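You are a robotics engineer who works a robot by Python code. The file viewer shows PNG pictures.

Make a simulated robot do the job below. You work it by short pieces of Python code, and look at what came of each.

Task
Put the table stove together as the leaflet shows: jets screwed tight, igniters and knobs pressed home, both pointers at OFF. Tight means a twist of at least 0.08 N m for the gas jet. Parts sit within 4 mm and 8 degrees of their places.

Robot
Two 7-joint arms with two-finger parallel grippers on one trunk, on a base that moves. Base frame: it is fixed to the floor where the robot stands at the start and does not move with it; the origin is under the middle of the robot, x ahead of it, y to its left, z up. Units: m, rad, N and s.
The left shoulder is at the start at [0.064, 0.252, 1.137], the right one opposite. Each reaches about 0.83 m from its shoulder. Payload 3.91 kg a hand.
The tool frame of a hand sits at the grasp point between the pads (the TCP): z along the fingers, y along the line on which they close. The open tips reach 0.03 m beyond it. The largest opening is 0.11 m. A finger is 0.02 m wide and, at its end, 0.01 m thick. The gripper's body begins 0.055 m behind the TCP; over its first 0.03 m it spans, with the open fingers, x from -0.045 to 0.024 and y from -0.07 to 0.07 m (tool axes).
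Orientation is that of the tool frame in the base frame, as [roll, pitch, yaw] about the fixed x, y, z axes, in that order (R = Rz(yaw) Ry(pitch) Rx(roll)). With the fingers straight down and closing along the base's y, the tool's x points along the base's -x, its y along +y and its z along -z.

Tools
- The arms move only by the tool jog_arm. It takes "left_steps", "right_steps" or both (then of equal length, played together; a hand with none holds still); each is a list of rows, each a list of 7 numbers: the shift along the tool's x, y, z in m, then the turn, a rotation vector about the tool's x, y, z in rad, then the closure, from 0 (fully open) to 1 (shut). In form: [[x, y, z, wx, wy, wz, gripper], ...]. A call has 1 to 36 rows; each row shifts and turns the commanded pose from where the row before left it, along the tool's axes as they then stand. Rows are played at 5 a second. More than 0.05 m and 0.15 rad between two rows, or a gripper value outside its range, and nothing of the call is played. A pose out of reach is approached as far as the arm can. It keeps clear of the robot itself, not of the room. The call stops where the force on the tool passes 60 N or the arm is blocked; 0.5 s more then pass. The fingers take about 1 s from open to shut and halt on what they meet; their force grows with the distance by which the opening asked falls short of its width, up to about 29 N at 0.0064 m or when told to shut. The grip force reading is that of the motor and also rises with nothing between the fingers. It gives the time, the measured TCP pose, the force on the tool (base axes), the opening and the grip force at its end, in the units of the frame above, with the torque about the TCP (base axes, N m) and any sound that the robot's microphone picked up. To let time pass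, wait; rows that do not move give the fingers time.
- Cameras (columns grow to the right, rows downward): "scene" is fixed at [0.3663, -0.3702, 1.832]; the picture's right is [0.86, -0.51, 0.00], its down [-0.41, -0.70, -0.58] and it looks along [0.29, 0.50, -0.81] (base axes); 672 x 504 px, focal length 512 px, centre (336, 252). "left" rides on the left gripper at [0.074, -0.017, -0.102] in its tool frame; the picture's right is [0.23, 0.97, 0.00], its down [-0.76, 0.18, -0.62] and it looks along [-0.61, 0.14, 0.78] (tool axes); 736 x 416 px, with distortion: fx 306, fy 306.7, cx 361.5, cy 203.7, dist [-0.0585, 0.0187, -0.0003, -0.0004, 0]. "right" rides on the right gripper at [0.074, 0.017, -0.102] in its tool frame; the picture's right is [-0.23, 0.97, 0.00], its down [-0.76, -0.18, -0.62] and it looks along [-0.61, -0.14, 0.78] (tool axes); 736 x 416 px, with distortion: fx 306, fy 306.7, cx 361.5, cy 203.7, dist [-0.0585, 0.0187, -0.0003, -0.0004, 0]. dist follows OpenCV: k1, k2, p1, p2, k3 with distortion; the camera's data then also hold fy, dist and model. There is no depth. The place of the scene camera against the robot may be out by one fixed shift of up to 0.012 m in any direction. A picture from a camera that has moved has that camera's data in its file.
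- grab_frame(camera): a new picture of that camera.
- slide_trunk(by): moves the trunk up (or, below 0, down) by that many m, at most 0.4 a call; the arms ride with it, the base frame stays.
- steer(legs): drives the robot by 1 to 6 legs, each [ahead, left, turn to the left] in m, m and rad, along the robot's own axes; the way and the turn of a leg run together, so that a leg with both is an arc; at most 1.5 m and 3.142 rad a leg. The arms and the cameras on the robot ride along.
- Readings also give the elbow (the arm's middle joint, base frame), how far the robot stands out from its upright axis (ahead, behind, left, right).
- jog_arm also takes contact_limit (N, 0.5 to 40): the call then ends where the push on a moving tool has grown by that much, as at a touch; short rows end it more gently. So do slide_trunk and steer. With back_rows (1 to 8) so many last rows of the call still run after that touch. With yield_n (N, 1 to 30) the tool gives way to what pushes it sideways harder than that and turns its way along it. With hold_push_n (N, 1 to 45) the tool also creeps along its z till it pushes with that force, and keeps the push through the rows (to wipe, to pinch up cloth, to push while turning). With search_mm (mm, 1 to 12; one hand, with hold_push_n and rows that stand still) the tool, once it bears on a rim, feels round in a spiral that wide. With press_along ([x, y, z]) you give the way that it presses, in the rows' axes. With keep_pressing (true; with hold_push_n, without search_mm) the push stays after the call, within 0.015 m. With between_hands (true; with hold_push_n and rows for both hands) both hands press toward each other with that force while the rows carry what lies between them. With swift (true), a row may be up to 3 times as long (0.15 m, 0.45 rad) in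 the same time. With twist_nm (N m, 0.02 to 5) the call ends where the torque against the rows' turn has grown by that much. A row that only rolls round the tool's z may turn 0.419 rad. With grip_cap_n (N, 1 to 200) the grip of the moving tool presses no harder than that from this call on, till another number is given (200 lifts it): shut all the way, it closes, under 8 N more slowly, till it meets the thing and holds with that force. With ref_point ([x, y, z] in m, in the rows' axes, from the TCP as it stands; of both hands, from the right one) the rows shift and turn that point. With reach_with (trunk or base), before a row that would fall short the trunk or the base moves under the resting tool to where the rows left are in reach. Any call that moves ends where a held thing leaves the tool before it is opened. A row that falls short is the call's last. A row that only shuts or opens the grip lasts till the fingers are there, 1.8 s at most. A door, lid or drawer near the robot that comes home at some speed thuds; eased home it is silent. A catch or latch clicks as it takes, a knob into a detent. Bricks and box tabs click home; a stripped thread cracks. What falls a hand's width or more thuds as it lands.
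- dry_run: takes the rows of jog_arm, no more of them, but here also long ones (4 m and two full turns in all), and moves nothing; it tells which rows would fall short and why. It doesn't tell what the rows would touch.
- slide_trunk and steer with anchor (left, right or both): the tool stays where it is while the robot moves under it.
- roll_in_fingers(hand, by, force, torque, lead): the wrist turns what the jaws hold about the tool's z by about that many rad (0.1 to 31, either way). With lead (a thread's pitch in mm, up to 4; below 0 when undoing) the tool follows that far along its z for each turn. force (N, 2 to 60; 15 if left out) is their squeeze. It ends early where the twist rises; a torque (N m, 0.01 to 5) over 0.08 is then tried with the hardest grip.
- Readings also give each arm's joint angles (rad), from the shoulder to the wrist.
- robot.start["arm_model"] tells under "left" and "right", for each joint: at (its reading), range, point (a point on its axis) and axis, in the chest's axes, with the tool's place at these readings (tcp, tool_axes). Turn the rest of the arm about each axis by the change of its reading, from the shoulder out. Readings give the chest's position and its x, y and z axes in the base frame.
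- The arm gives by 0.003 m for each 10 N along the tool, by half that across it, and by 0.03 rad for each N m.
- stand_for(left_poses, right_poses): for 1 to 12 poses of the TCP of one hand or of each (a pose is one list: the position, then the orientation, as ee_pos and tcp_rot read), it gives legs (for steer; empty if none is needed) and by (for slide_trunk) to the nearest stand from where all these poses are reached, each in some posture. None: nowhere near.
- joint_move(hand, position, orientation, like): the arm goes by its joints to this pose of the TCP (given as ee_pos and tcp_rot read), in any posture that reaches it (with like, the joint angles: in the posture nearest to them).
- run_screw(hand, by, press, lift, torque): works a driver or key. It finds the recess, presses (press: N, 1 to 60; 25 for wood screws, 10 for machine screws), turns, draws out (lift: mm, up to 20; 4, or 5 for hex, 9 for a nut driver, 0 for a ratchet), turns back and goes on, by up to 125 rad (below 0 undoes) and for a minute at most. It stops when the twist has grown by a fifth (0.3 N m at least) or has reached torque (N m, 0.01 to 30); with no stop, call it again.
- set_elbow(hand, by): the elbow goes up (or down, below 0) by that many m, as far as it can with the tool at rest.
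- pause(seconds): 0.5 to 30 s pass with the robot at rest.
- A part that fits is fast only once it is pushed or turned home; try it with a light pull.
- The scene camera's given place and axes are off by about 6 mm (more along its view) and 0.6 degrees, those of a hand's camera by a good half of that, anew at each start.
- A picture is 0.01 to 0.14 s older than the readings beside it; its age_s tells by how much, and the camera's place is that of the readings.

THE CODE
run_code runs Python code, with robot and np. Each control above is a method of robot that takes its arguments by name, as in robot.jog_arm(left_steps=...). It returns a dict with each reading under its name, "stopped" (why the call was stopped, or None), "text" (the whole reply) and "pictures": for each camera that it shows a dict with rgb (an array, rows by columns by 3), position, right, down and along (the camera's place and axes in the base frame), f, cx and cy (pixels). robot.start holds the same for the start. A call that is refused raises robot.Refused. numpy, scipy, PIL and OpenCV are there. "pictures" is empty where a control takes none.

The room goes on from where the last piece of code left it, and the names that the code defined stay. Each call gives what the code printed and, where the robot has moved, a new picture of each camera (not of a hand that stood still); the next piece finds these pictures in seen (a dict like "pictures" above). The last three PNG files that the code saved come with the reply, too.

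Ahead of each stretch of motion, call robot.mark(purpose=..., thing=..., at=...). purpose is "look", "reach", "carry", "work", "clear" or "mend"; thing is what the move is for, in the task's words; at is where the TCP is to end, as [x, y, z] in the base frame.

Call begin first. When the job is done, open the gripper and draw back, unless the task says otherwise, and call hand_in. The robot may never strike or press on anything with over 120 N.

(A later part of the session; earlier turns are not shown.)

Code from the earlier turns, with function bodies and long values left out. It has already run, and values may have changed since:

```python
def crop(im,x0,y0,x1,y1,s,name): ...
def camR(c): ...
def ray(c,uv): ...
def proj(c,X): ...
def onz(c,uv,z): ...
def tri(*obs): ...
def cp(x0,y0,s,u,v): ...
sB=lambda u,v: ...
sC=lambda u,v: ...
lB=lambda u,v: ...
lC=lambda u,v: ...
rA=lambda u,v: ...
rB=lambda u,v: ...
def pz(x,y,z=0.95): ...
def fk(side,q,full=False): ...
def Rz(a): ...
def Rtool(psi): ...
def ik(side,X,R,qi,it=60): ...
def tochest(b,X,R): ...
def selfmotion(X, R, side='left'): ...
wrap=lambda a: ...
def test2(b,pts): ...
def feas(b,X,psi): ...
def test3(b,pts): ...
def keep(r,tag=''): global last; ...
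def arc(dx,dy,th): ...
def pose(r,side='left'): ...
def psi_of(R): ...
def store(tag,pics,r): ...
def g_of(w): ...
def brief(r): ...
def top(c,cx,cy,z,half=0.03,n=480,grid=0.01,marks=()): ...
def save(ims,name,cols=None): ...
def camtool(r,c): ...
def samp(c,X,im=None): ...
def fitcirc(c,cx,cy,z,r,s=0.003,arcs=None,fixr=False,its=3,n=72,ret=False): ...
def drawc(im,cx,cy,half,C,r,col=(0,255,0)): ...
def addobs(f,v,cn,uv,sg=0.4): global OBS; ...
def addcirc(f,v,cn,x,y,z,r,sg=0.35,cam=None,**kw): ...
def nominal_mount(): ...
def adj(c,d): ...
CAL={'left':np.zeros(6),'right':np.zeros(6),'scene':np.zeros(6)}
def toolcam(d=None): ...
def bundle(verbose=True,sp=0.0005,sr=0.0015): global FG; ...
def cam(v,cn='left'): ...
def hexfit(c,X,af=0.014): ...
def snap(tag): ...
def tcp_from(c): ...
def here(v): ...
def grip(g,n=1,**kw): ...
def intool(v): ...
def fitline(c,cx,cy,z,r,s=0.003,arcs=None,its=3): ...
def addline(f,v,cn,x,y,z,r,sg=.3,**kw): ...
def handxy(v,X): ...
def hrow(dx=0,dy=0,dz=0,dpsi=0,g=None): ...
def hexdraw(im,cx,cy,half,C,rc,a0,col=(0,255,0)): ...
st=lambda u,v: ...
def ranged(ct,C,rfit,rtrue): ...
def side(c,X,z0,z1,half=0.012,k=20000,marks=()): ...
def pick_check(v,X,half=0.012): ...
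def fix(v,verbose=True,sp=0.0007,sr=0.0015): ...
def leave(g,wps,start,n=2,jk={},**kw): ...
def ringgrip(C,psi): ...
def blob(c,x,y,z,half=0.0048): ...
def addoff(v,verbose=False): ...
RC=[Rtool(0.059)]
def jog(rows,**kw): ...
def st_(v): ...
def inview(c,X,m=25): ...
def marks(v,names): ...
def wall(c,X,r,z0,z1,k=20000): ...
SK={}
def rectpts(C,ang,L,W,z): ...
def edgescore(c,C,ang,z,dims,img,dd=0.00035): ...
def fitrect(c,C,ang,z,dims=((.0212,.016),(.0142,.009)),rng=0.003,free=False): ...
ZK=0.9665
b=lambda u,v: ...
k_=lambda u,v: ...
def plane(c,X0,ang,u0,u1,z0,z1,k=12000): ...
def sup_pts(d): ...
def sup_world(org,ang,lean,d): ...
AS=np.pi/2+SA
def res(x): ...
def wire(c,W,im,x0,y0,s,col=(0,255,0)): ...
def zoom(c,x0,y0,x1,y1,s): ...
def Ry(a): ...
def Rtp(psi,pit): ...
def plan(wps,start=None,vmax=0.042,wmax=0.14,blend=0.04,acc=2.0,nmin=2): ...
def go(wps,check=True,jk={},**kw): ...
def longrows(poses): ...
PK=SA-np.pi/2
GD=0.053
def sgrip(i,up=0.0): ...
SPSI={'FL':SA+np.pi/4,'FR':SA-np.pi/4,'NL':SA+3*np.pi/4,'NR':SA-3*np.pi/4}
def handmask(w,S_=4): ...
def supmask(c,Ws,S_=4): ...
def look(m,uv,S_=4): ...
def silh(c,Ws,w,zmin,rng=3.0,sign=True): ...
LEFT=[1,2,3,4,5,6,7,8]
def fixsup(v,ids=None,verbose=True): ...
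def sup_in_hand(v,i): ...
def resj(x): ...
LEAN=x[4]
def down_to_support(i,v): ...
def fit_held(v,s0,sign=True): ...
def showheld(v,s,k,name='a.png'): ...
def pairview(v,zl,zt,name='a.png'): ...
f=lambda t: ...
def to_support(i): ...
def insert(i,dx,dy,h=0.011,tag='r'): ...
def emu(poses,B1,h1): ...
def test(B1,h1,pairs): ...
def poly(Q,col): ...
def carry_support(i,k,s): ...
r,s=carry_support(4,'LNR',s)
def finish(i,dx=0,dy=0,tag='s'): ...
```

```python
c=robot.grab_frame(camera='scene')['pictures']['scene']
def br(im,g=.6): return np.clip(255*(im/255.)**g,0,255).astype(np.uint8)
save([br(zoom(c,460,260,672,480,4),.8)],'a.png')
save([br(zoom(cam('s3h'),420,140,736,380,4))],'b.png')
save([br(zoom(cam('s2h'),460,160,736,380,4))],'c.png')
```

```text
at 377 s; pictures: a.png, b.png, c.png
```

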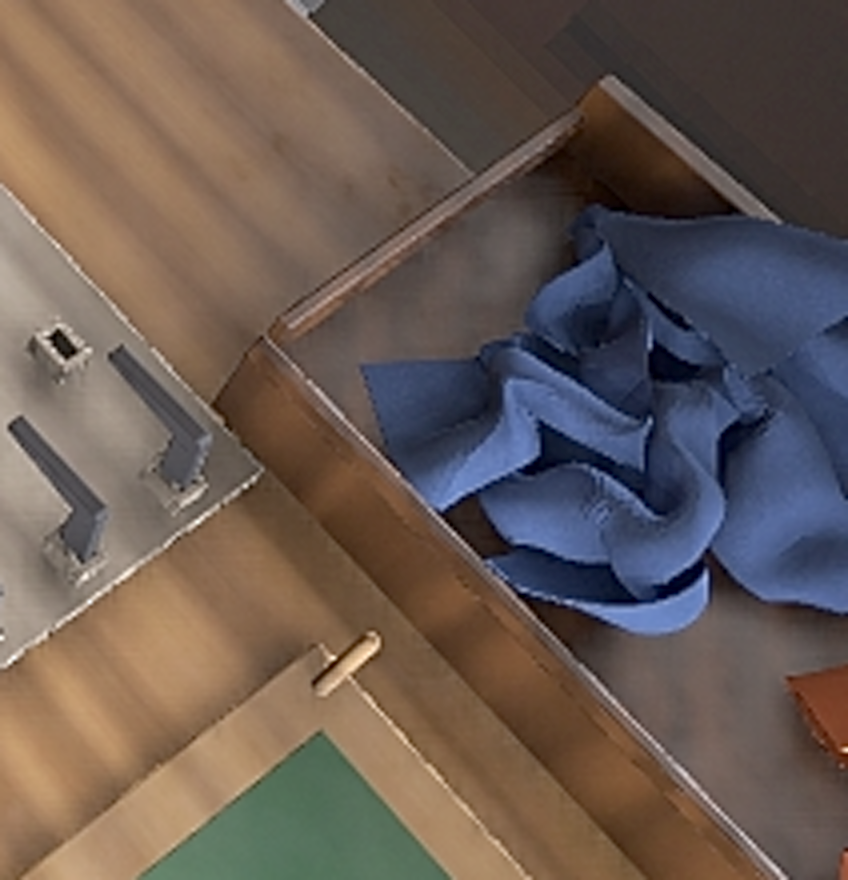

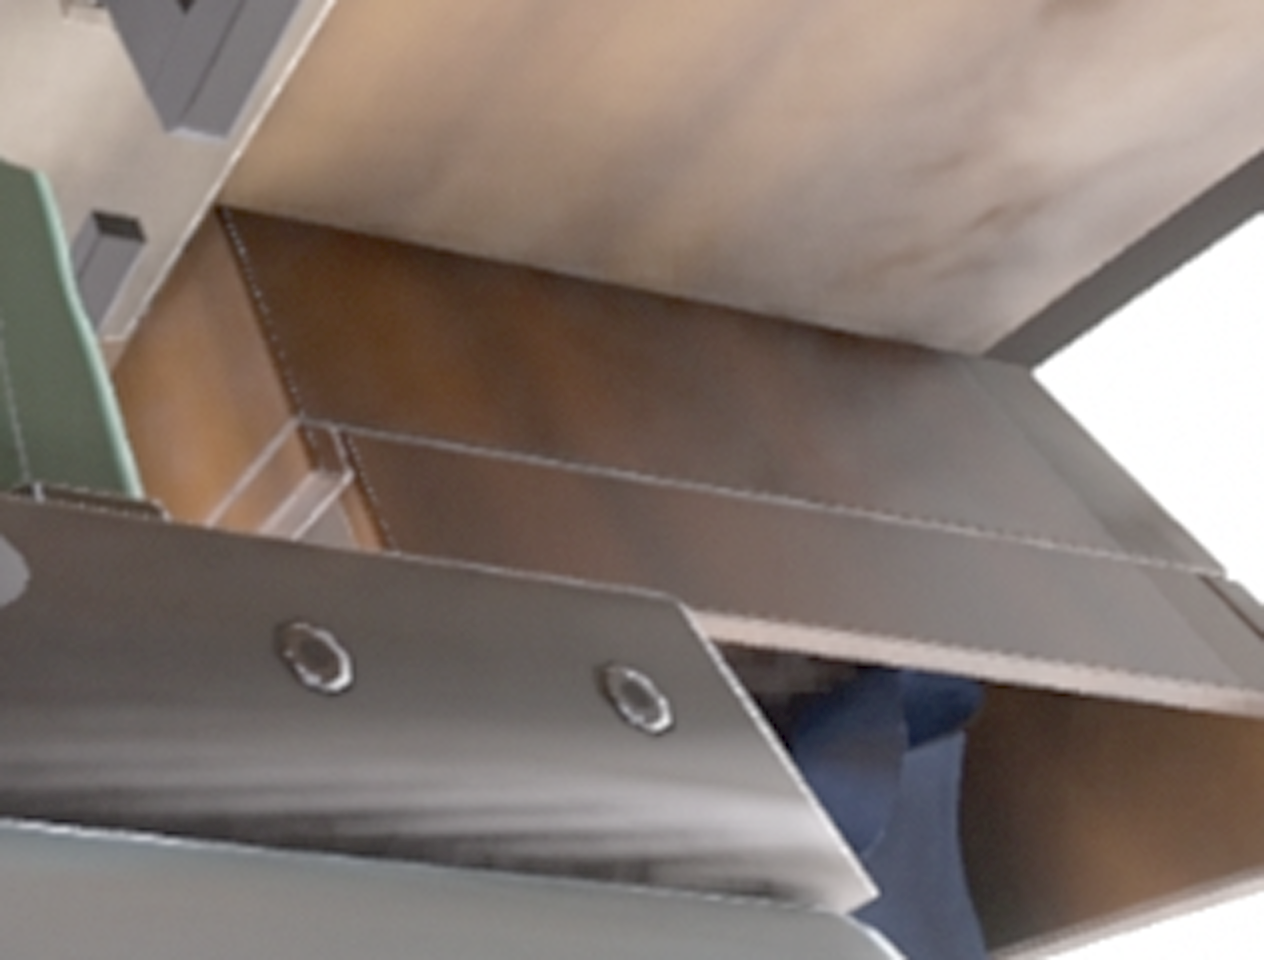

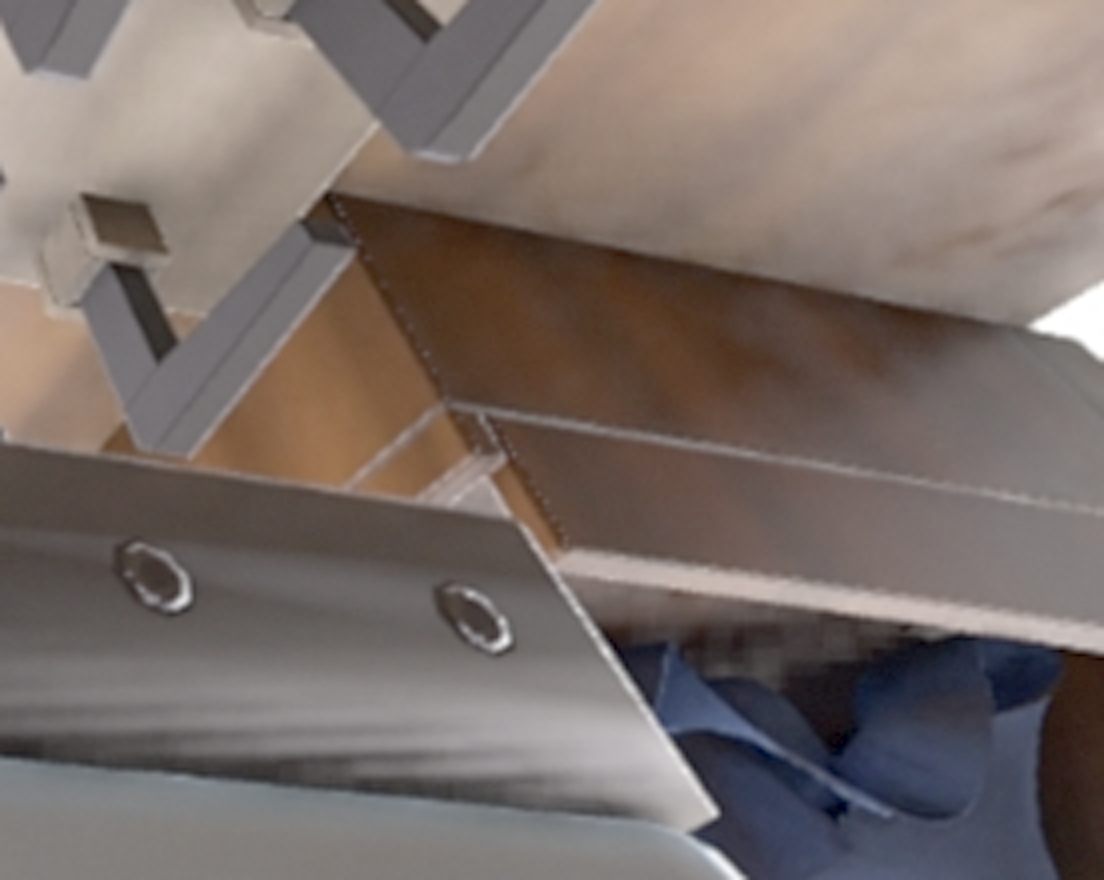

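```python
cs=adj(c,CAL['scene']);c3=cam('s3h');c2=cam('s2h')
S=lambda u,v:(cs,cp(460,260,4,u,v));A3=lambda u,v:(c3,cp(420,140,4,u,v));A2=lambda u,v:(c2,cp(460,160,4,u,v))
print('bottom',tri(S(215,405),A3(220,208),A2(330,195)),tri(A3(220,208),A2(330,195)))
print('mid',tri(A3(302,418),A2(447,403)))
print('lip',tri(S(265,338),A3(320,470),A2(480,458)))
print('side top',tri(S(286,325),A2(566,550)))
print('front lip far',onz(cs,cp(460,260,4,785,875),0.99), 'bottom far',onz(cs,cp(460,260,4,640,875),0.9))
print('handle',onz(cs,cp(460,260,4,375,640),0.92))
print('back top',[onz(cs,cp(460,260,4,608,78),z) for z in (1.0,1.03,1.06)])
```

```text
bottom (array([ 0.8674, -0.1929,  0.9026]), [0.0014, 0.0002, 0.0012]) (array([ 0.8647, -0.19  ,  0.9066]), [0.0, 0.0])
mid (array([ 0.8686, -0.1932,  0.9594]), [0.0, 0.0])
lip (array([ 0.8697, -0.1937,  0.9711]), [0.001, 0.0011, 0.0002])
side top (array([ 0.876 , -0.1949,  0.9878]), [0.0025, 0.0025])
front lip far [ 0.8774 -0.466   0.99  ] bottom far [ 0.8789 -0.4455  0.9   ]
handle [ 0.8426 -0.3169  0.92  ]
back top [array([ 1.089 , -0.1795,  1.    ]), array([ 1.0629, -0.1864,  1.03  ]), array([ 1.0369, -0.1933,  1.06  ])]
at 377 s; pictures: none, as the robot has not moved
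```

```python
r=to_support(5)
print(here('s5h')[0],sup_in_hand('s5h',5))
```

```text
t 377.8 p [0.576  0.5354 1.0029] psi -2.295 tilt [ 0.003 -0.002] F [0.1, -0.1, -0.3] T [-0.03, 0.04, 0.02] w 0.0235 gf 0.0 stop: None
    ["left joints allow a turn about the tool's z of: [0.349, -5.585]", 'stops so far: 2']
t 382.4 p [ 0.6308 -0.218   1.0045] psi -1.514 tilt [-0.077 -0.006] F [-0.1, -0.1, 0.1] T [0.01, 0.0, 0.03] w 0.0235 gf 0.0 stop: None
    ["left joints allow a turn about the tool's z of: [3.142, -2.793]", 'stops so far: 2']
fixsup s5h 149 [ 0.0002  0.0008 -0.0003  0.0006  0.0035  0.003  -0.1128] rms 0.53 tcp [ 0.6321 -0.2188  1.0037]
[ 0.6321 -0.2188  1.0037] (array([ 0.0001,  0.0002, -0.0956]), 'up', array([-0.0035,  0.0026,  1.    ]), 'arm', array([-1.    , -0.0017, -0.0035]))
at 382 s; pictures: scene, left
```

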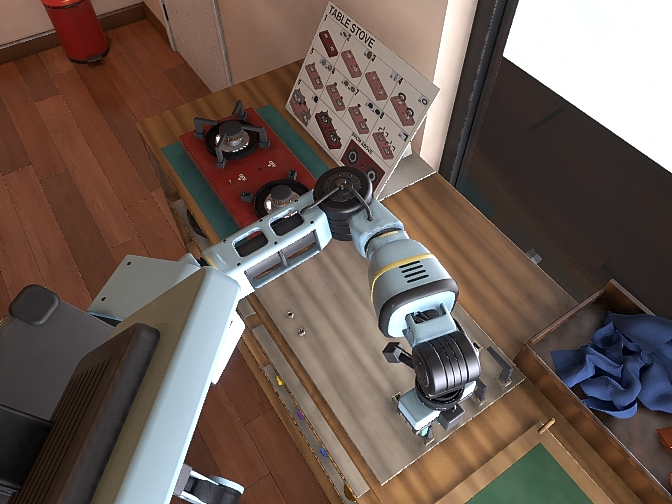

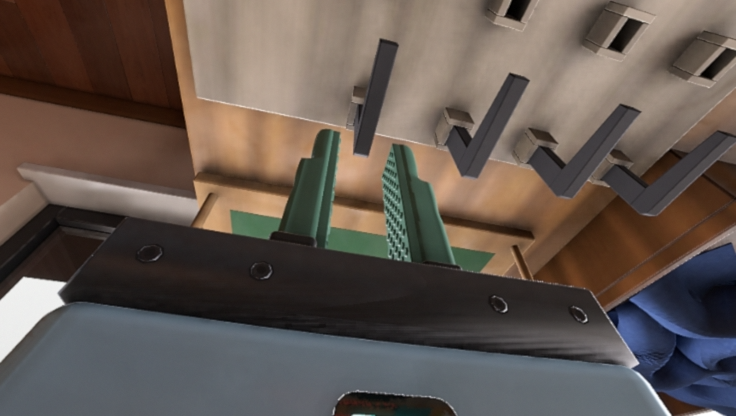

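```python
r,s=down_to_support(5,'s5h')
```

```text
t 383.8 p [ 0.6305 -0.2197  0.9603] psi -1.514 tilt [-0.077 -0.006] F [0.0, 0.5, -0.2] T [0.01, -0.01, 0.02] w 0.0235 gf 0.0 stop: None
    ["left joints allow a turn about the tool's z of: [3.142, -2.793]", 'stops so far: 2']
fixsup s5g 116 [ 0.0007  0.0003 -0.      0.0023  0.0025  0.0008 -0.0183] rms 0.43 tcp [ 0.6325 -0.2209  0.9591]
(array([ 0.0014, -0.    , -0.051 ]), 'up', array([-0.005 ,  0.0025,  1.    ]), 'arm', array([-1.    , -0.0017, -0.005 ]))
at 384 s; pictures: scene, left
```

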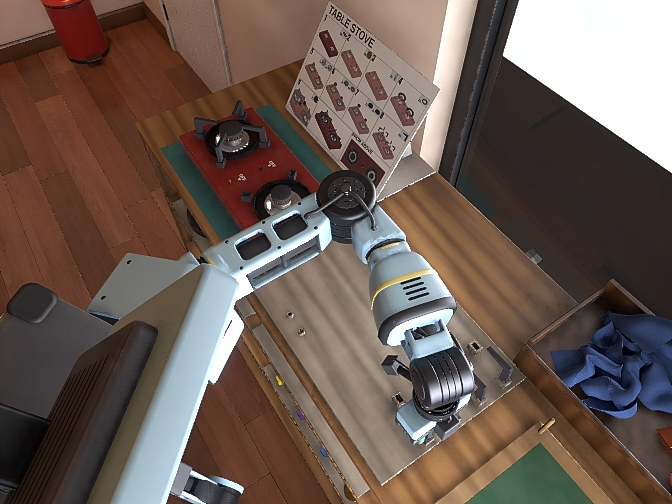

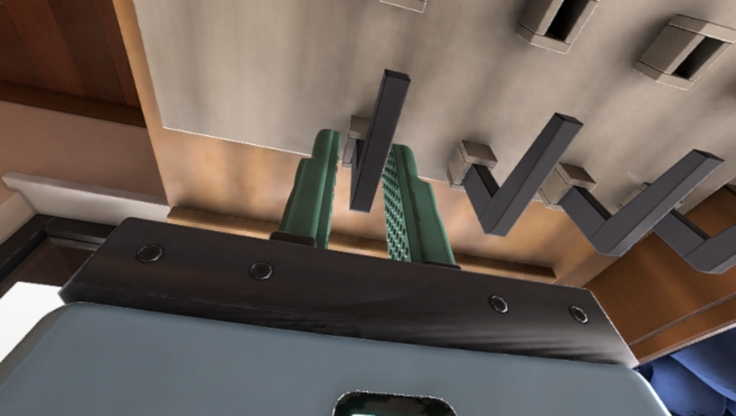

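```python
def carry_support(i,k,s):
    e=np.array(s[0])-[0,0,-GD];d=np.where(abs(e)>0.0009,.7*e,0)
    r=jog(([hrow(*d)] if d.any() else [])+[hrow(g=1.0)]);v='s%dc'%i;snap(v)
    assert 0.004<r['left_gripper_width']<0.010
    oth=[j for j in LEFT if j!=i]
    if len(oth)>=2: fixsup(v,oth);s=sup_in_hand(v,i);p=here(v)[0];print(s[0])
    else: s=(np.array(s[0])-d,);p=here('s%dg'%i)[0]+Rz(PK)@d
    fit_held(v,s[0]);LEFT.remove(i)
    up=Rz(AS)@Ry(LEAN)@np.array([0,0,1.]);C=SK[k][0];psi=SPSI[k[1:]];H=[C[0],C[1],ZK+GD+.012]
    robot.mark(purpose='carry',thing='pan support',at=[float(t) for t in H])
    a=p+up*.036;f=lambda t:PK+(psi-PK)*t;big=abs(psi-PK)>3
    r=go([(a,PK,None,-LEAN),((a[0]+.1*(C[0]-a[0]),a[1]+.1*(C[1]-a[1]),1.075),f(.13),None,-LEAN*.5),((C[0],C[1],1.078),f(.96 if big else 1),None,0),(H,psi,None,0)],start=(p,RC[0]),wmax=0.148,vmax=0.045,blend=0.025,acc=1.5)
    v='s%dp'%i;snap(v);print(here(v)[0]);pairview(v,s[0][2],float(r['left_ee_pos'][2]+here(v)[0][2])/2);return r,s
r,s=carry_support(5,'RFL',s)
```

```text
t 384.5 p [ 0.6308 -0.2212  0.9619] psi -1.514 tilt [-0.077 -0.006] F [0.1, -0.1, 0.5] T [-0.03, 0.04, 0.0] w 0.0075 gf 29.1 stop: None
    ["left joints allow a turn about the tool's z of: [3.142, -2.793]", 'stops so far: 2']
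fixsup s5c 91 [ 0.0001  0.0004  0.0005  0.0011  0.0017  0.0029 -0.1236] rms 0.43 tcp [ 0.6325 -0.222   0.9608]
[ 0.0002 -0.     -0.0526]
held s5c 15 [-0.0002 -0.     -0.0024  0.0068]
t 389.1 p [0.7019 0.4124 1.0315] psi 0.846 tilt [0.002 0.003] F [-0.4, -0.4, -1.6] T [-0.03, 0.02, 0.02] w 0.0075 gf 28.7 stop: None
    ["left joints allow a turn about the tool's z of: [3.84, -2.094]", 'stops so far: 2']
[0.7034 0.4118 1.0304]
at 389 s; pictures: scene, left, a.png
```

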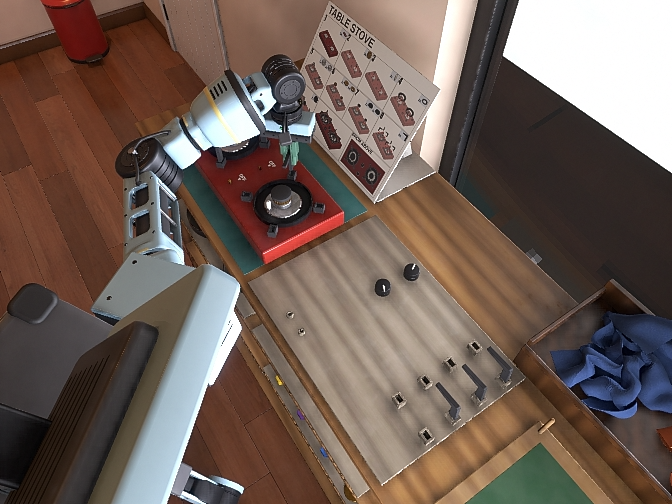

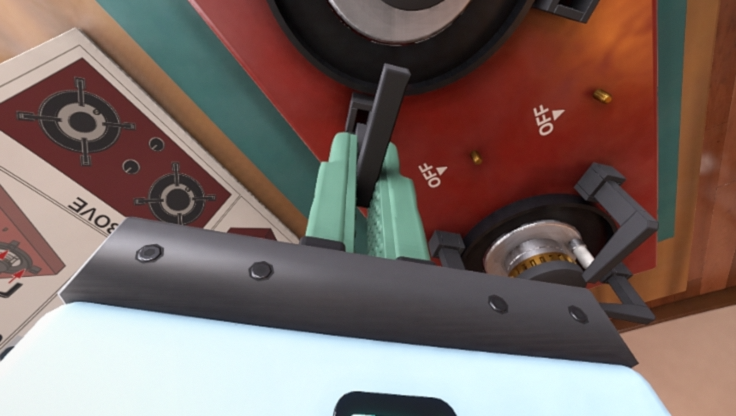

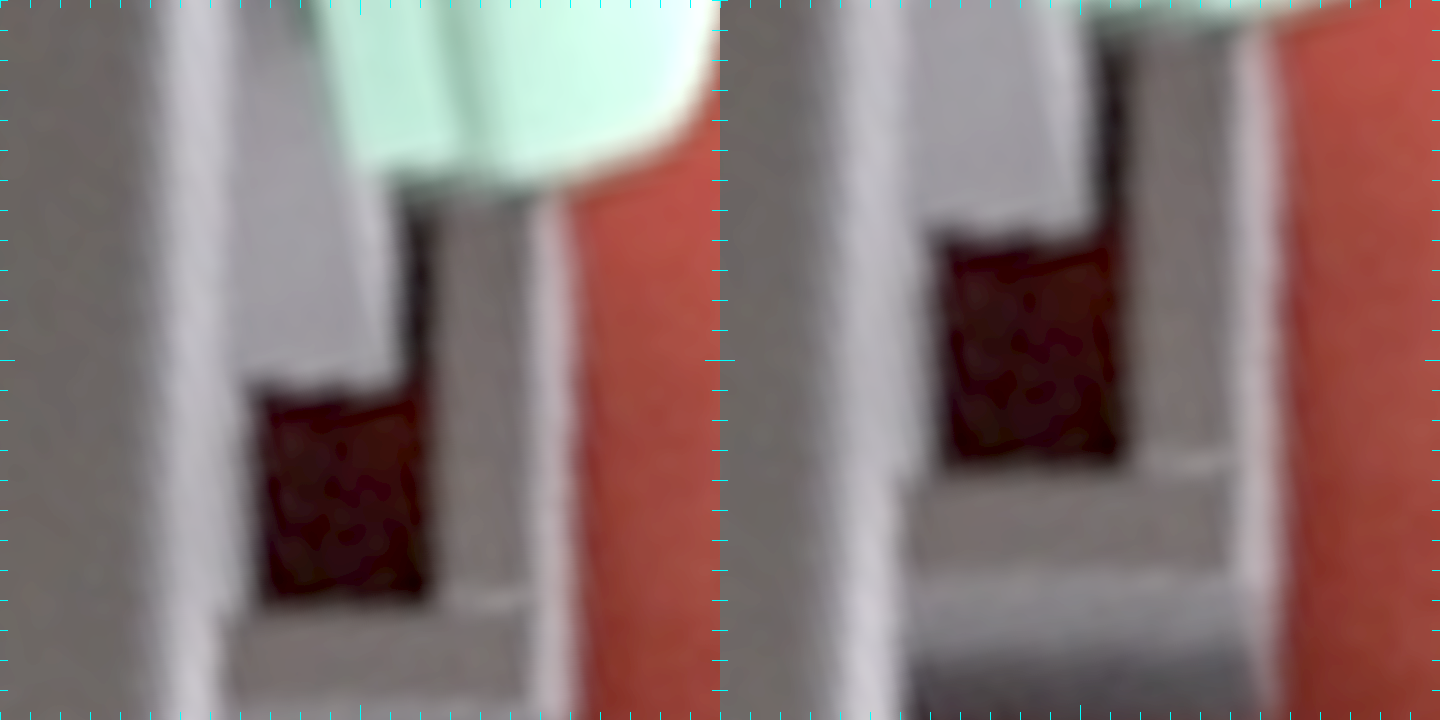

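```python
def insert(i,dx,dy,h=0.011,tag='r'):
    p,R=pose(last)
    robot.mark(purpose='carry',thing='pan support',at=[float(p[0]),float(p[1]),1.003])
    if h>0.004: rows=[hrow(dx*.6,dy*.6,-0.003),hrow(dx*.4,dy*.4,-0.003)];rem=h-0.006+0.0165+0.003
    else: rows=[hrow(dx,dy,0.0003),hrow(0,0,-0.001)];rem=h+0.0165+0.002
    n=int(np.ceil(rem/0.0035));rows+=[hrow(0,0,-rem/n) for _ in range(n)]
    r=jog(rows,contact_limit=6)
    v='s%d%s'%(i,tag);snap(v);print(here(v)[0])
    z=float(r['left_ee_pos'][2])
    if z>1.006: pairview(v,-0.0527,z)
    return r
r=insert(5,-0.0015,0.0001,h=0.012)
```

```text
t 391.8 p [0.7016 0.4098 1.0032] psi 0.846 tilt [0.002 0.001] F [2.6, 2.1, 0.3] T [0.09, -0.07, 0.0] w 0.0075 gf 28.8 stop: stopped in row 10 (left hand): the force on the tool changed by as much as was asked; the commanded pose now lies on the row's line, as far along as the tool got
    ["left joints allow a turn about the tool's z of: [3.84, -2.094]", 'stops so far: 2', "stopped in row 10 (left hand): the force on the tool changed by as much as was asked; the commanded pose now lies on the row's line, as far along as the tool got"]
[0.7016 0.411  1.0042]
at 392 s; pictures: scene, left
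```

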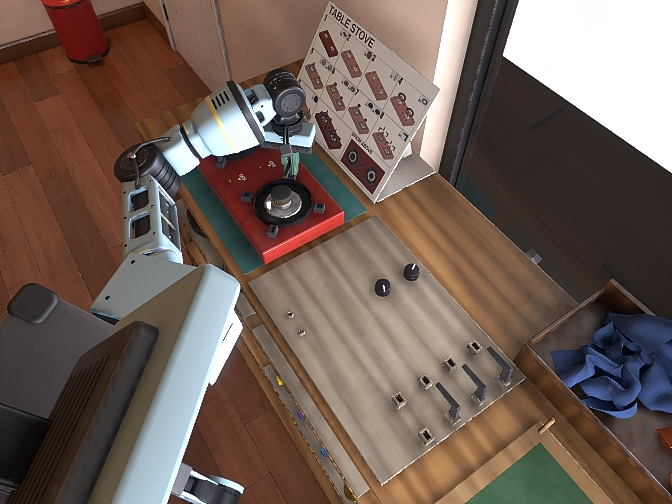

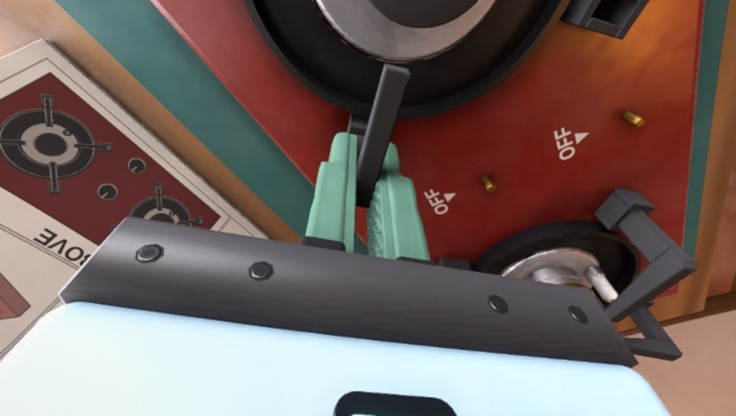

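```python
r=to_support(6)
print(here('s6h')[0],sup_in_hand('s6h',6))
```

```text
t 392.4 p [0.6996 0.4109 1.0025] psi 0.847 tilt [-0.     0.003] F [-0.3, -0.3, -0.1] T [-0.01, 0.0, 0.0] w 0.0234 gf 0.0 stop: None
    ["left joints allow a turn about the tool's z of: [3.84, -2.094]", 'stops so far: 2']
t 396.9 p [ 0.694  -0.2137  1.0038] psi -1.516 tilt [-0.079 -0.005] F [-1.1, -0.9, 0.4] T [0.03, 0.01, 0.02] w 0.0234 gf 0.0 stop: None
    ["left joints allow a turn about the tool's z of: [2.967, -2.967]", 'stops so far: 2']
fixsup s6h 112 [-0.0009  0.0015  0.0003 -0.      0.0006  0.0013 -0.1929] rms 0.48 tcp [ 0.6949 -0.2145  1.0045]
[ 0.6949 -0.2145  1.0045] (array([ 0.0005, -0.0007, -0.0964]), 'up', array([-0.0017,  0.0009,  1.    ]), 'arm', array([-1.    , -0.003 , -0.0017]))
at 397 s; pictures: scene, left
```

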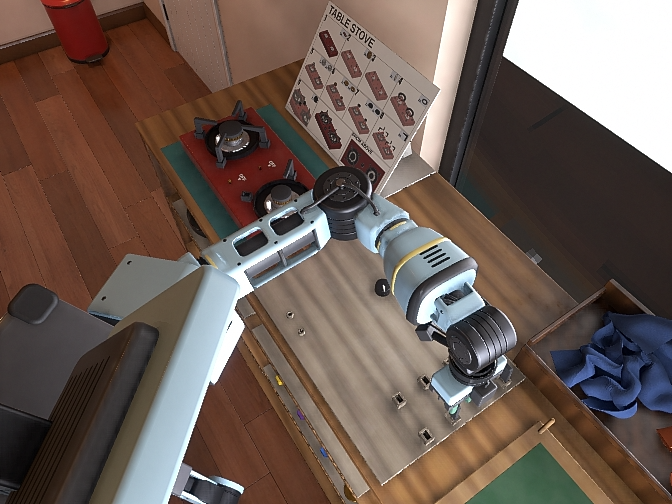

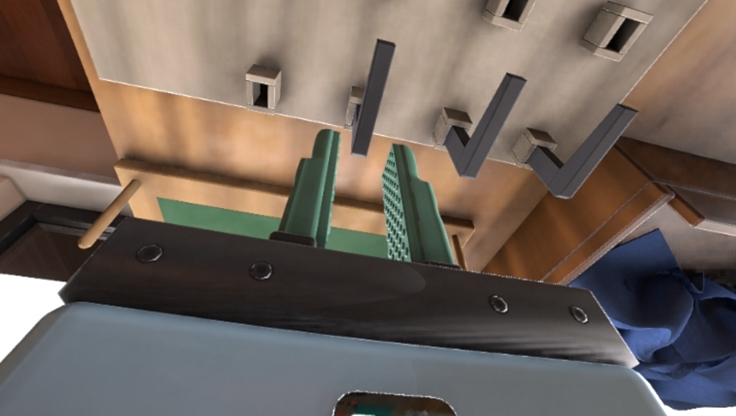

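```python
r,s=down_to_support(6,'s6h')
```

```text
t 398.2 p [ 0.6939 -0.2186  0.9605] psi -1.516 tilt [-0.079 -0.005] F [-0.1, 0.5, 0.7] T [0.02, -0.01, 0.01] w 0.0234 gf 0.2 stop: None
    ["left joints allow a turn about the tool's z of: [2.967, -2.967]", 'stops so far: 2']
fixsup s6g 110 [-0.0012  0.0012  0.0006  0.001   0.0012  0.0008 -0.0242] rms 0.39 tcp [ 0.6942 -0.2199  0.9607]
(array([-0.0014,  0.0003, -0.0524]), 'up', array([-0.0023,  0.002 ,  1.    ]), 'arm', array([-1.    , -0.0027, -0.0023]))
at 398 s; pictures: scene, left
```

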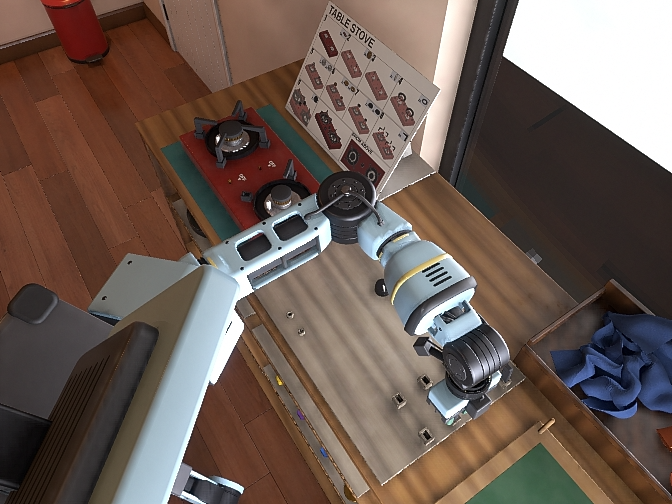

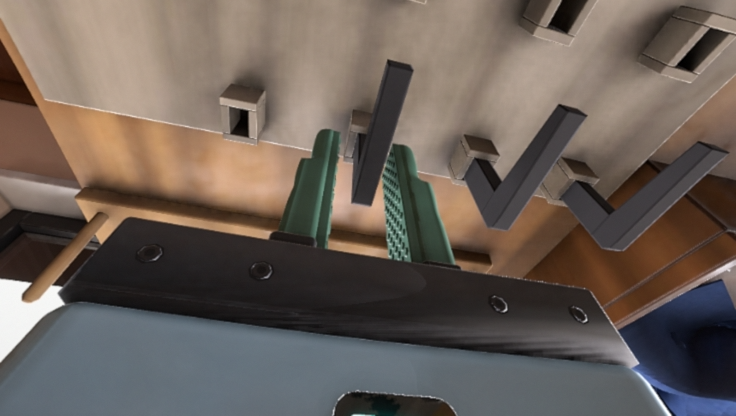

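```python
def carry_support(i,k,s):
    e=np.array(s[0])-[0,0,-GD];d=np.where(abs(e)>[0.0025,0.001,0.0015],.7*e,0)
    r=jog(([hrow(*d)] if d.any() else [])+[hrow(g=1.0)]);v='s%dc'%i;snap(v)
    assert 0.004<r['left_gripper_width']<0.010
    oth=[j for j in LEFT if j!=i]
    if len(oth)>=2: fixsup(v,oth);s=sup_in_hand(v,i);p=here(v)[0];print(s[0])
    else: s=(np.array(s[0])-d,);p=here('s%dg'%i)[0]+Rz(PK)@d
    x=fit_held(v,s[0]);LEFT.remove(i)
    up=Rz(AS)@Ry(LEAN)@np.array([0,0,1.]);psi=SPSI[k[1:]];C=SK[k][0]-(Rz(psi)@np.array([x[0]+.0008,0,0]))[:2];H=[C[0],C[1],ZK+GD+.012]
    robot.mark(purpose='carry',thing='pan support',at=[float(t) for t in H])
    a=p+up*.036;f=lambda t:PK+(psi-PK)*t;big=abs(psi-PK)>3
    r=go([(a,PK,None,-LEAN),((a[0]+.1*(C[0]-a[0]),a[1]+.1*(C[1]-a[1]),1.075),f(.13),None,-LEAN*.5),((C[0],C[1],1.078),f(.96 if big else 1),None,0),(H,psi,None,0)],start=(p,RC[0]),wmax=0.148,vmax=0.045,blend=0.025,acc=1.5)
    v='s%dp'%i;snap(v);print(here(v)[0]);pairview(v,s[0][2],float(r['left_ee_pos'][2]+here(v)[0][2])/2);return r,s
r,s=carry_support(6,'RFR',s)
```

```text
t 399.0 p [ 0.694  -0.2185  0.9604] psi -1.516 tilt [-0.079 -0.005] F [0.0, 0.7, -1.1] T [0.0, 0.04, 0.01] w 0.0076 gf 28.5 stop: None
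    ["left joints allow a turn about the tool's z of: [2.967, -2.967]", 'stops so far: 2']
fixsup s6c 81 [-0.0007  0.0009  0.0011  0.0003  0.0012  0.0019 -0.2406] rms 0.35 tcp [ 0.6948 -0.2199  0.9602]
[-0.0015 -0.0004 -0.0518]
held s6c 14 [-0.0017  0.0001 -0.0006  0.0084]
t 402.8 p [0.7071 0.2941 1.0334] psi -0.721 tilt [-0.001  0.004] F [0.6, 0.0, -1.6] T [0.04, -0.02, 0.04] w 0.0076 gf 29.2 stop: None
    ["left joints allow a turn about the tool's z of: [2.618, -3.142]", 'stops so far: 2']
[0.7083 0.2946 1.0329]
at 403 s; pictures: scene, left, a.png
```

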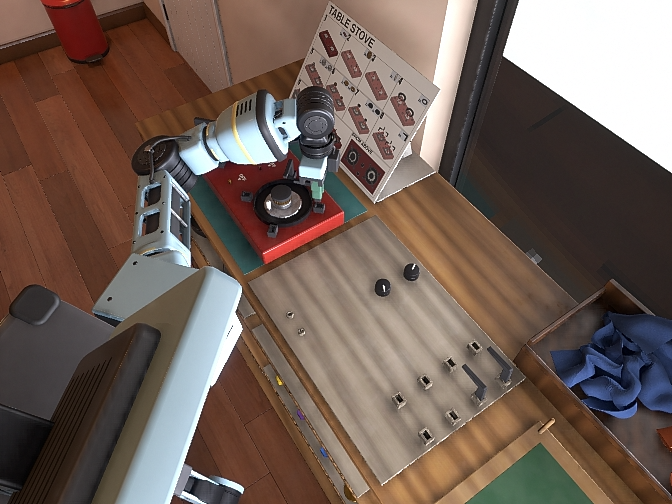

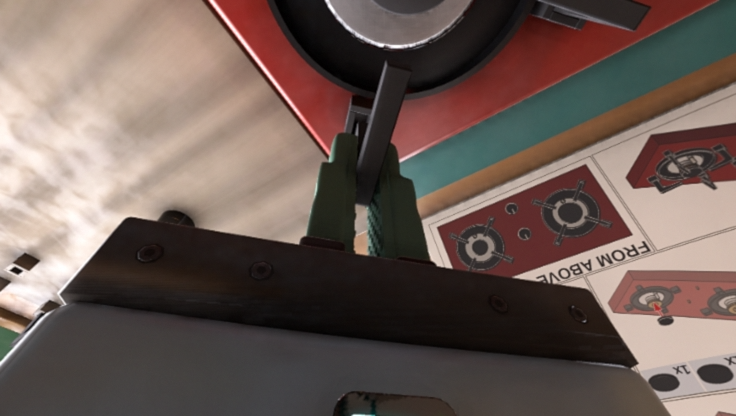

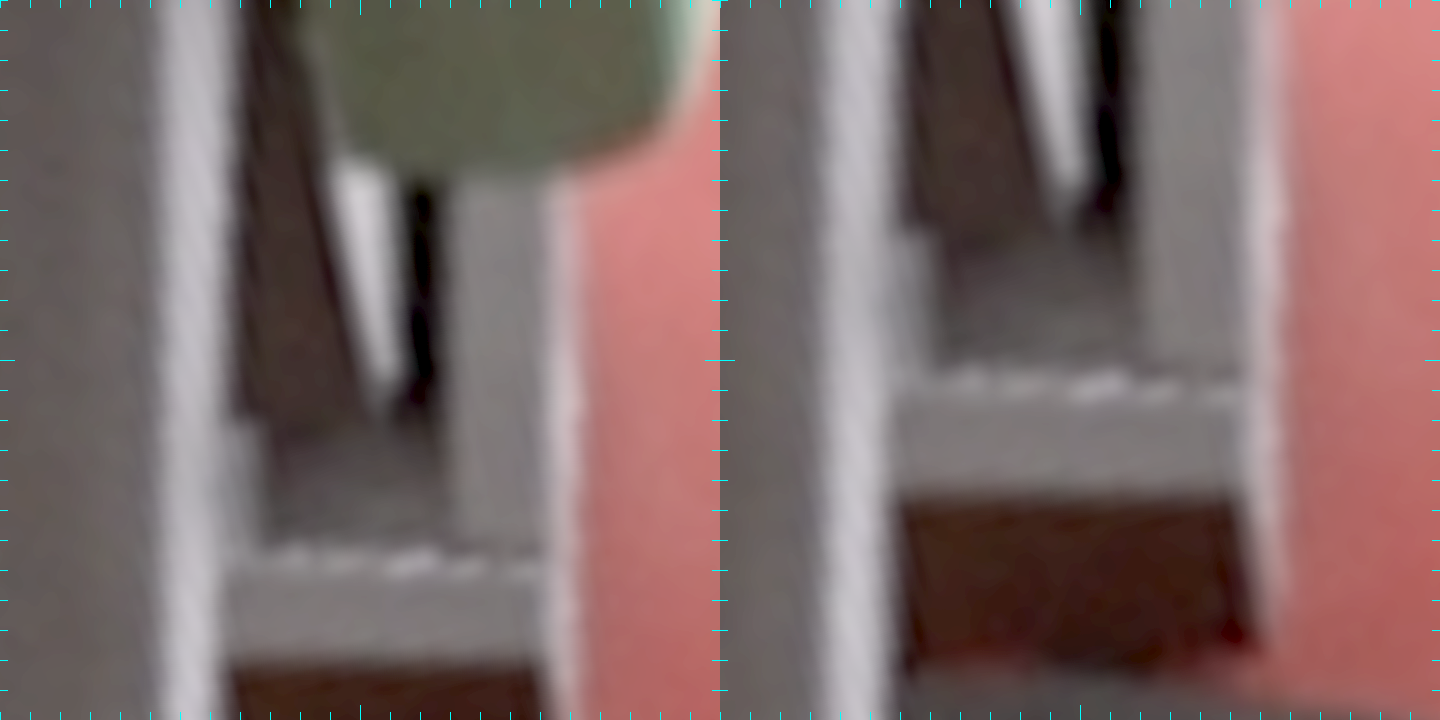

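```python
r=insert(6,0.0017,-0.0001,h=0.0145)
```

```text
t 405.4 p [0.7084 0.2939 1.0021] psi -0.721 tilt [-0.001  0.004] F [0.4, -0.3, 0.8] T [0.0, -0.05, 0.0] w 0.0076 gf 29.2 stop: stopped in row 10 (left hand): the force on the tool changed by as much as was asked; the commanded pose now lies on the row's line, as far along as the tool got
    ["left joints allow a turn about the tool's z of: [2.618, -3.142]", 'stops so far: 2', "stopped in row 10 (left hand): the force on the tool changed by as much as was asked; the commanded pose now lies on the row's line, as far along as the tool got"]
[0.7098 0.2937 1.0019]
at 405 s; pictures: scene, left
```

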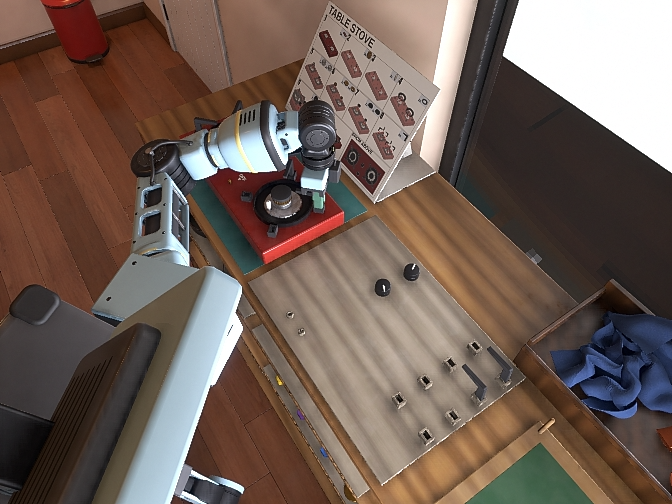

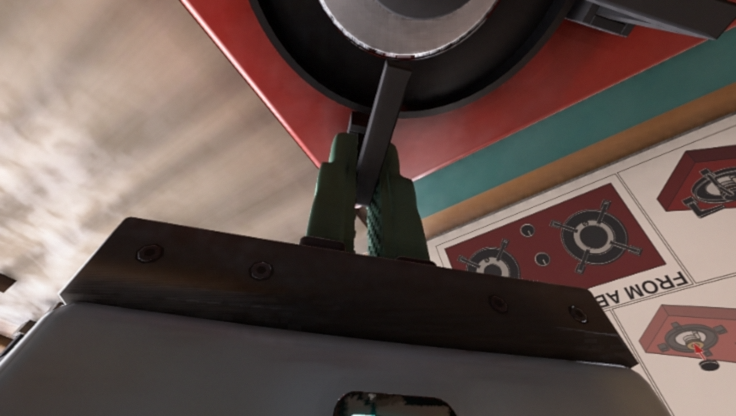

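```python
r=to_support(7)
print(here('s7h')[0],sup_in_hand('s7h',7))
```

```text
t 406.0 p [0.7084 0.2939 1.0021] psi -0.721 tilt [-0.001  0.004] F [0.4, 0.6, -0.3] T [-0.02, 0.02, 0.0] w 0.0234 gf 0.0 stop: None
    ["left joints allow a turn about the tool's z of: [2.618, -3.142]", 'stops so far: 2']
t 409.6 p [ 0.7559 -0.2121  1.0026] psi -1.513 tilt [-0.081 -0.004] F [-0.6, 1.3, -0.3] T [-0.01, 0.01, -0.03] w 0.0234 gf 0.2 stop: None
    ["left joints allow a turn about the tool's z of: [2.793, -3.142]", 'stops so far: 2']
fixsup s7h 67 [-0.0008  0.0021 -0.0013 -0.0002  0.002  -0.001  -0.2548] rms 0.44 tcp [ 0.7566 -0.2129  1.0036]
[ 0.7566 -0.2129  1.0036] (array([-0.0018, -0.0005, -0.0954]), 'up', array([0.0019, 0.0004, 1.    ]), 'arm', array([-1.    , -0.001 ,  0.0019]))
at 410 s; pictures: scene, left
```

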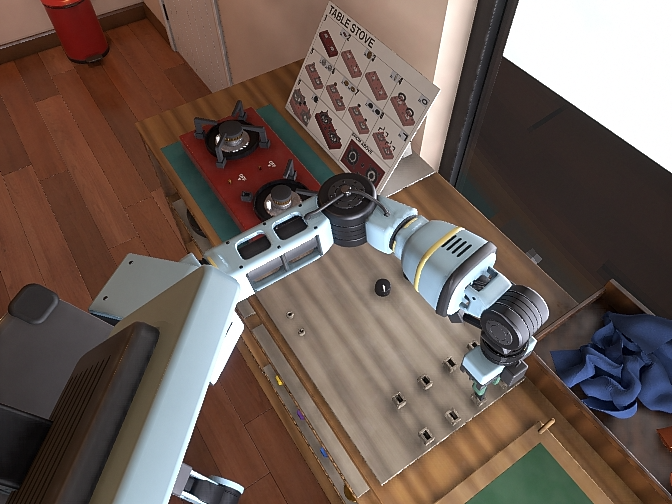

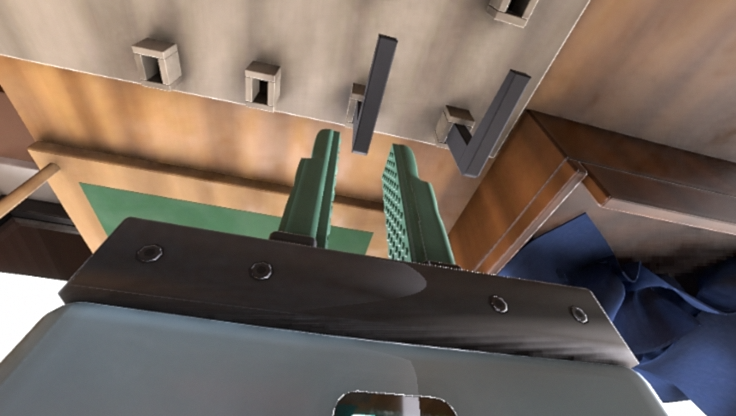

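```python
r,s=down_to_support(7,'s7h')
C=SK['RNL'][0]
rows,idx=longrows([(sgrip(7,.1),PK,-LEAN),((C[0],C[1],1.078),2.415,0),((C[0],C[1],1.003),2.415,0)])
print(robot.dry_run(left_steps=rows)['text'])
```

```text
t 410.8 p [ 0.7569 -0.2145  0.9595] psi -1.512 tilt [-0.08  -0.004] F [-0.4, -0.9, 0.5] T [-0.03, -0.01, -0.01] w 0.0234 gf 0.1 stop: None
    ["left joints allow a turn about the tool's z of: [2.793, -3.142]", 'stops so far: 2']
fixsup s7g 69 [ 0.0001  0.0002  0.0005  0.0005  0.0016  0.0008 -0.0988] rms 0.38 tcp [ 0.757  -0.2145  0.9612]
(array([ 0.0001, -0.0007, -0.053 ]), 'up', array([-0.001 ,  0.0001,  1.    ]), 'arm', array([-1.    , -0.0001, -0.001 ]))
every row is in reach
at 411 s; pictures: scene, left
```

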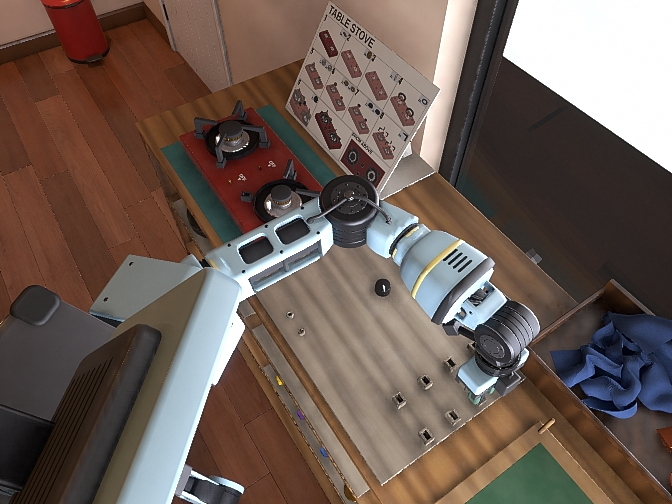

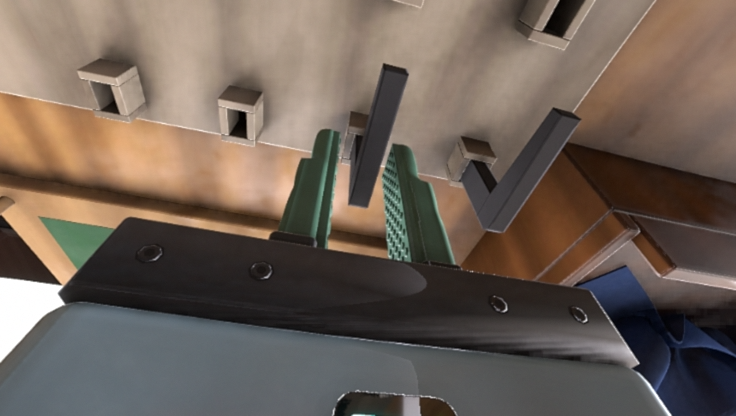

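```python
r,s=carry_support(7,'RNL',s)
```

```text
t 411.6 p [ 0.7568 -0.2146  0.9597] psi -1.512 tilt [-0.08  -0.004] F [-0.3, -1.0, 0.4] T [0.02, 0.03, -0.02] w 0.0077 gf 29.3 stop: None
    ["left joints allow a turn about the tool's z of: [2.793, -3.142]", 'stops so far: 2']
held s7c 15 [-0.0001  0.0003 -0.0018  0.0075]
t 417.9 p [0.583  0.405  1.0313] psi 2.415 tilt [0.004 0.002] F [1.3, -0.2, -1.0] T [-0.04, 0.01, -0.02] w 0.0077 gf 29.2 stop: None
    ["left joints allow a turn about the tool's z of: [5.411, -0.349]", 'stops so far: 2']
[0.5841 0.4051 1.0315]
at 418 s; pictures: scene, left, a.png
```

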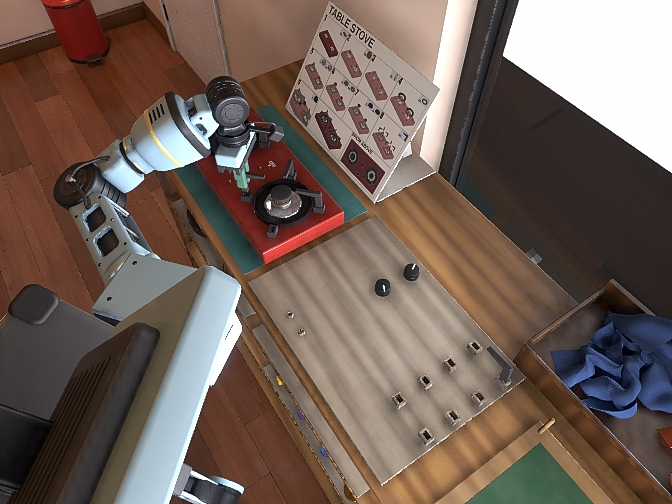

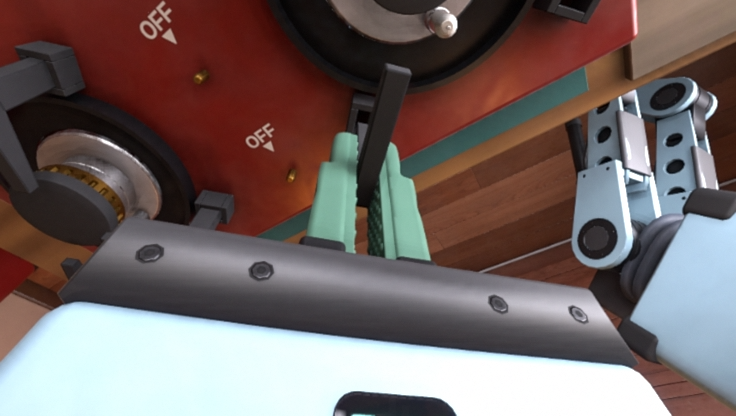

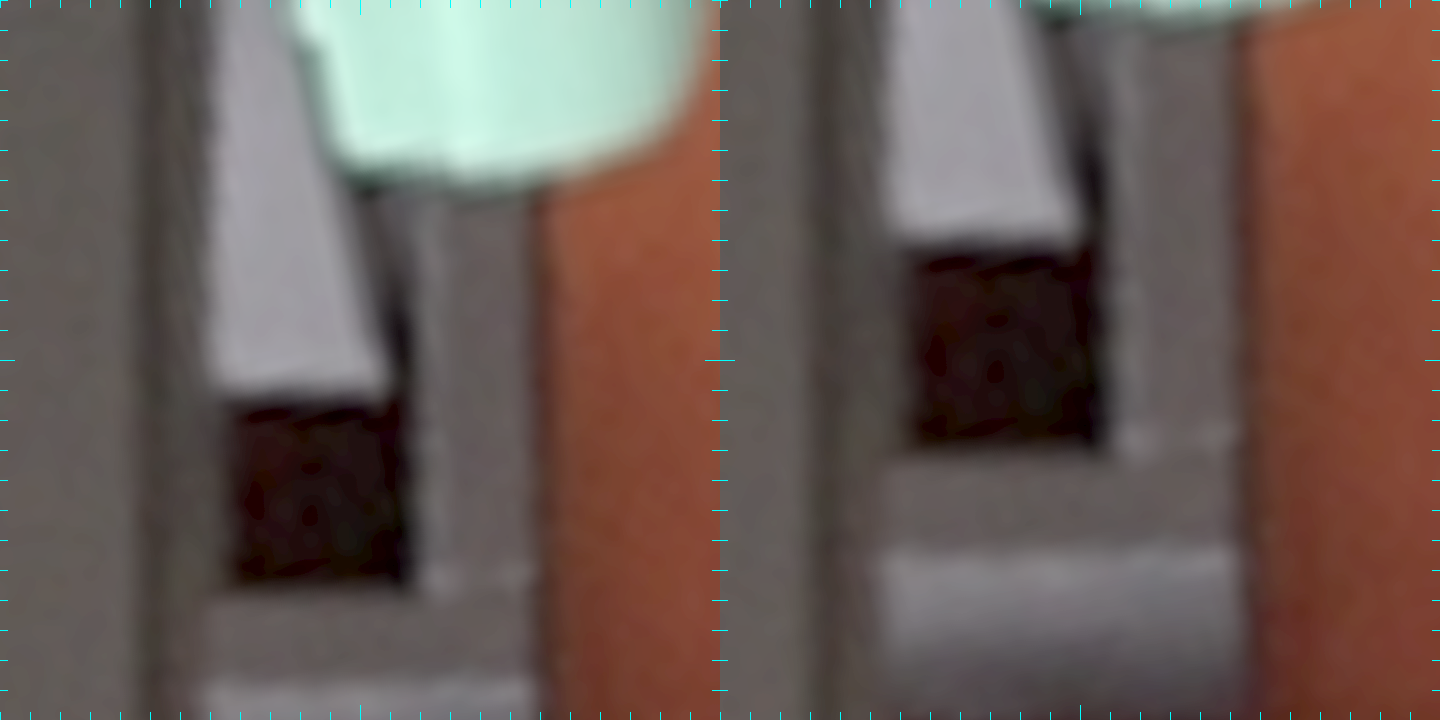

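```python
r=insert(7,-0.0005,0.0001,h=0.012)
```

```text
t 420.6 p [0.5826 0.4031 1.0023] psi 2.409 tilt [0.002 0.003] F [-0.1, 0.7, -0.8] T [0.03, 0.0, -0.01] w 0.0077 gf 29.7 stop: stopped in row 10 (left hand): the force on the tool changed by as much as was asked; the commanded pose now lies on the row's line, as far along as the tool got
    ["left joints allow a turn about the tool's z of: [5.411, -0.349]", 'stops so far: 2', "stopped in row 10 (left hand): the force on the tool changed by as much as was asked; the commanded pose now lies on the row's line, as far along as the tool got"]
[0.5836 0.4034 1.0041]
at 421 s; pictures: scene, left
```

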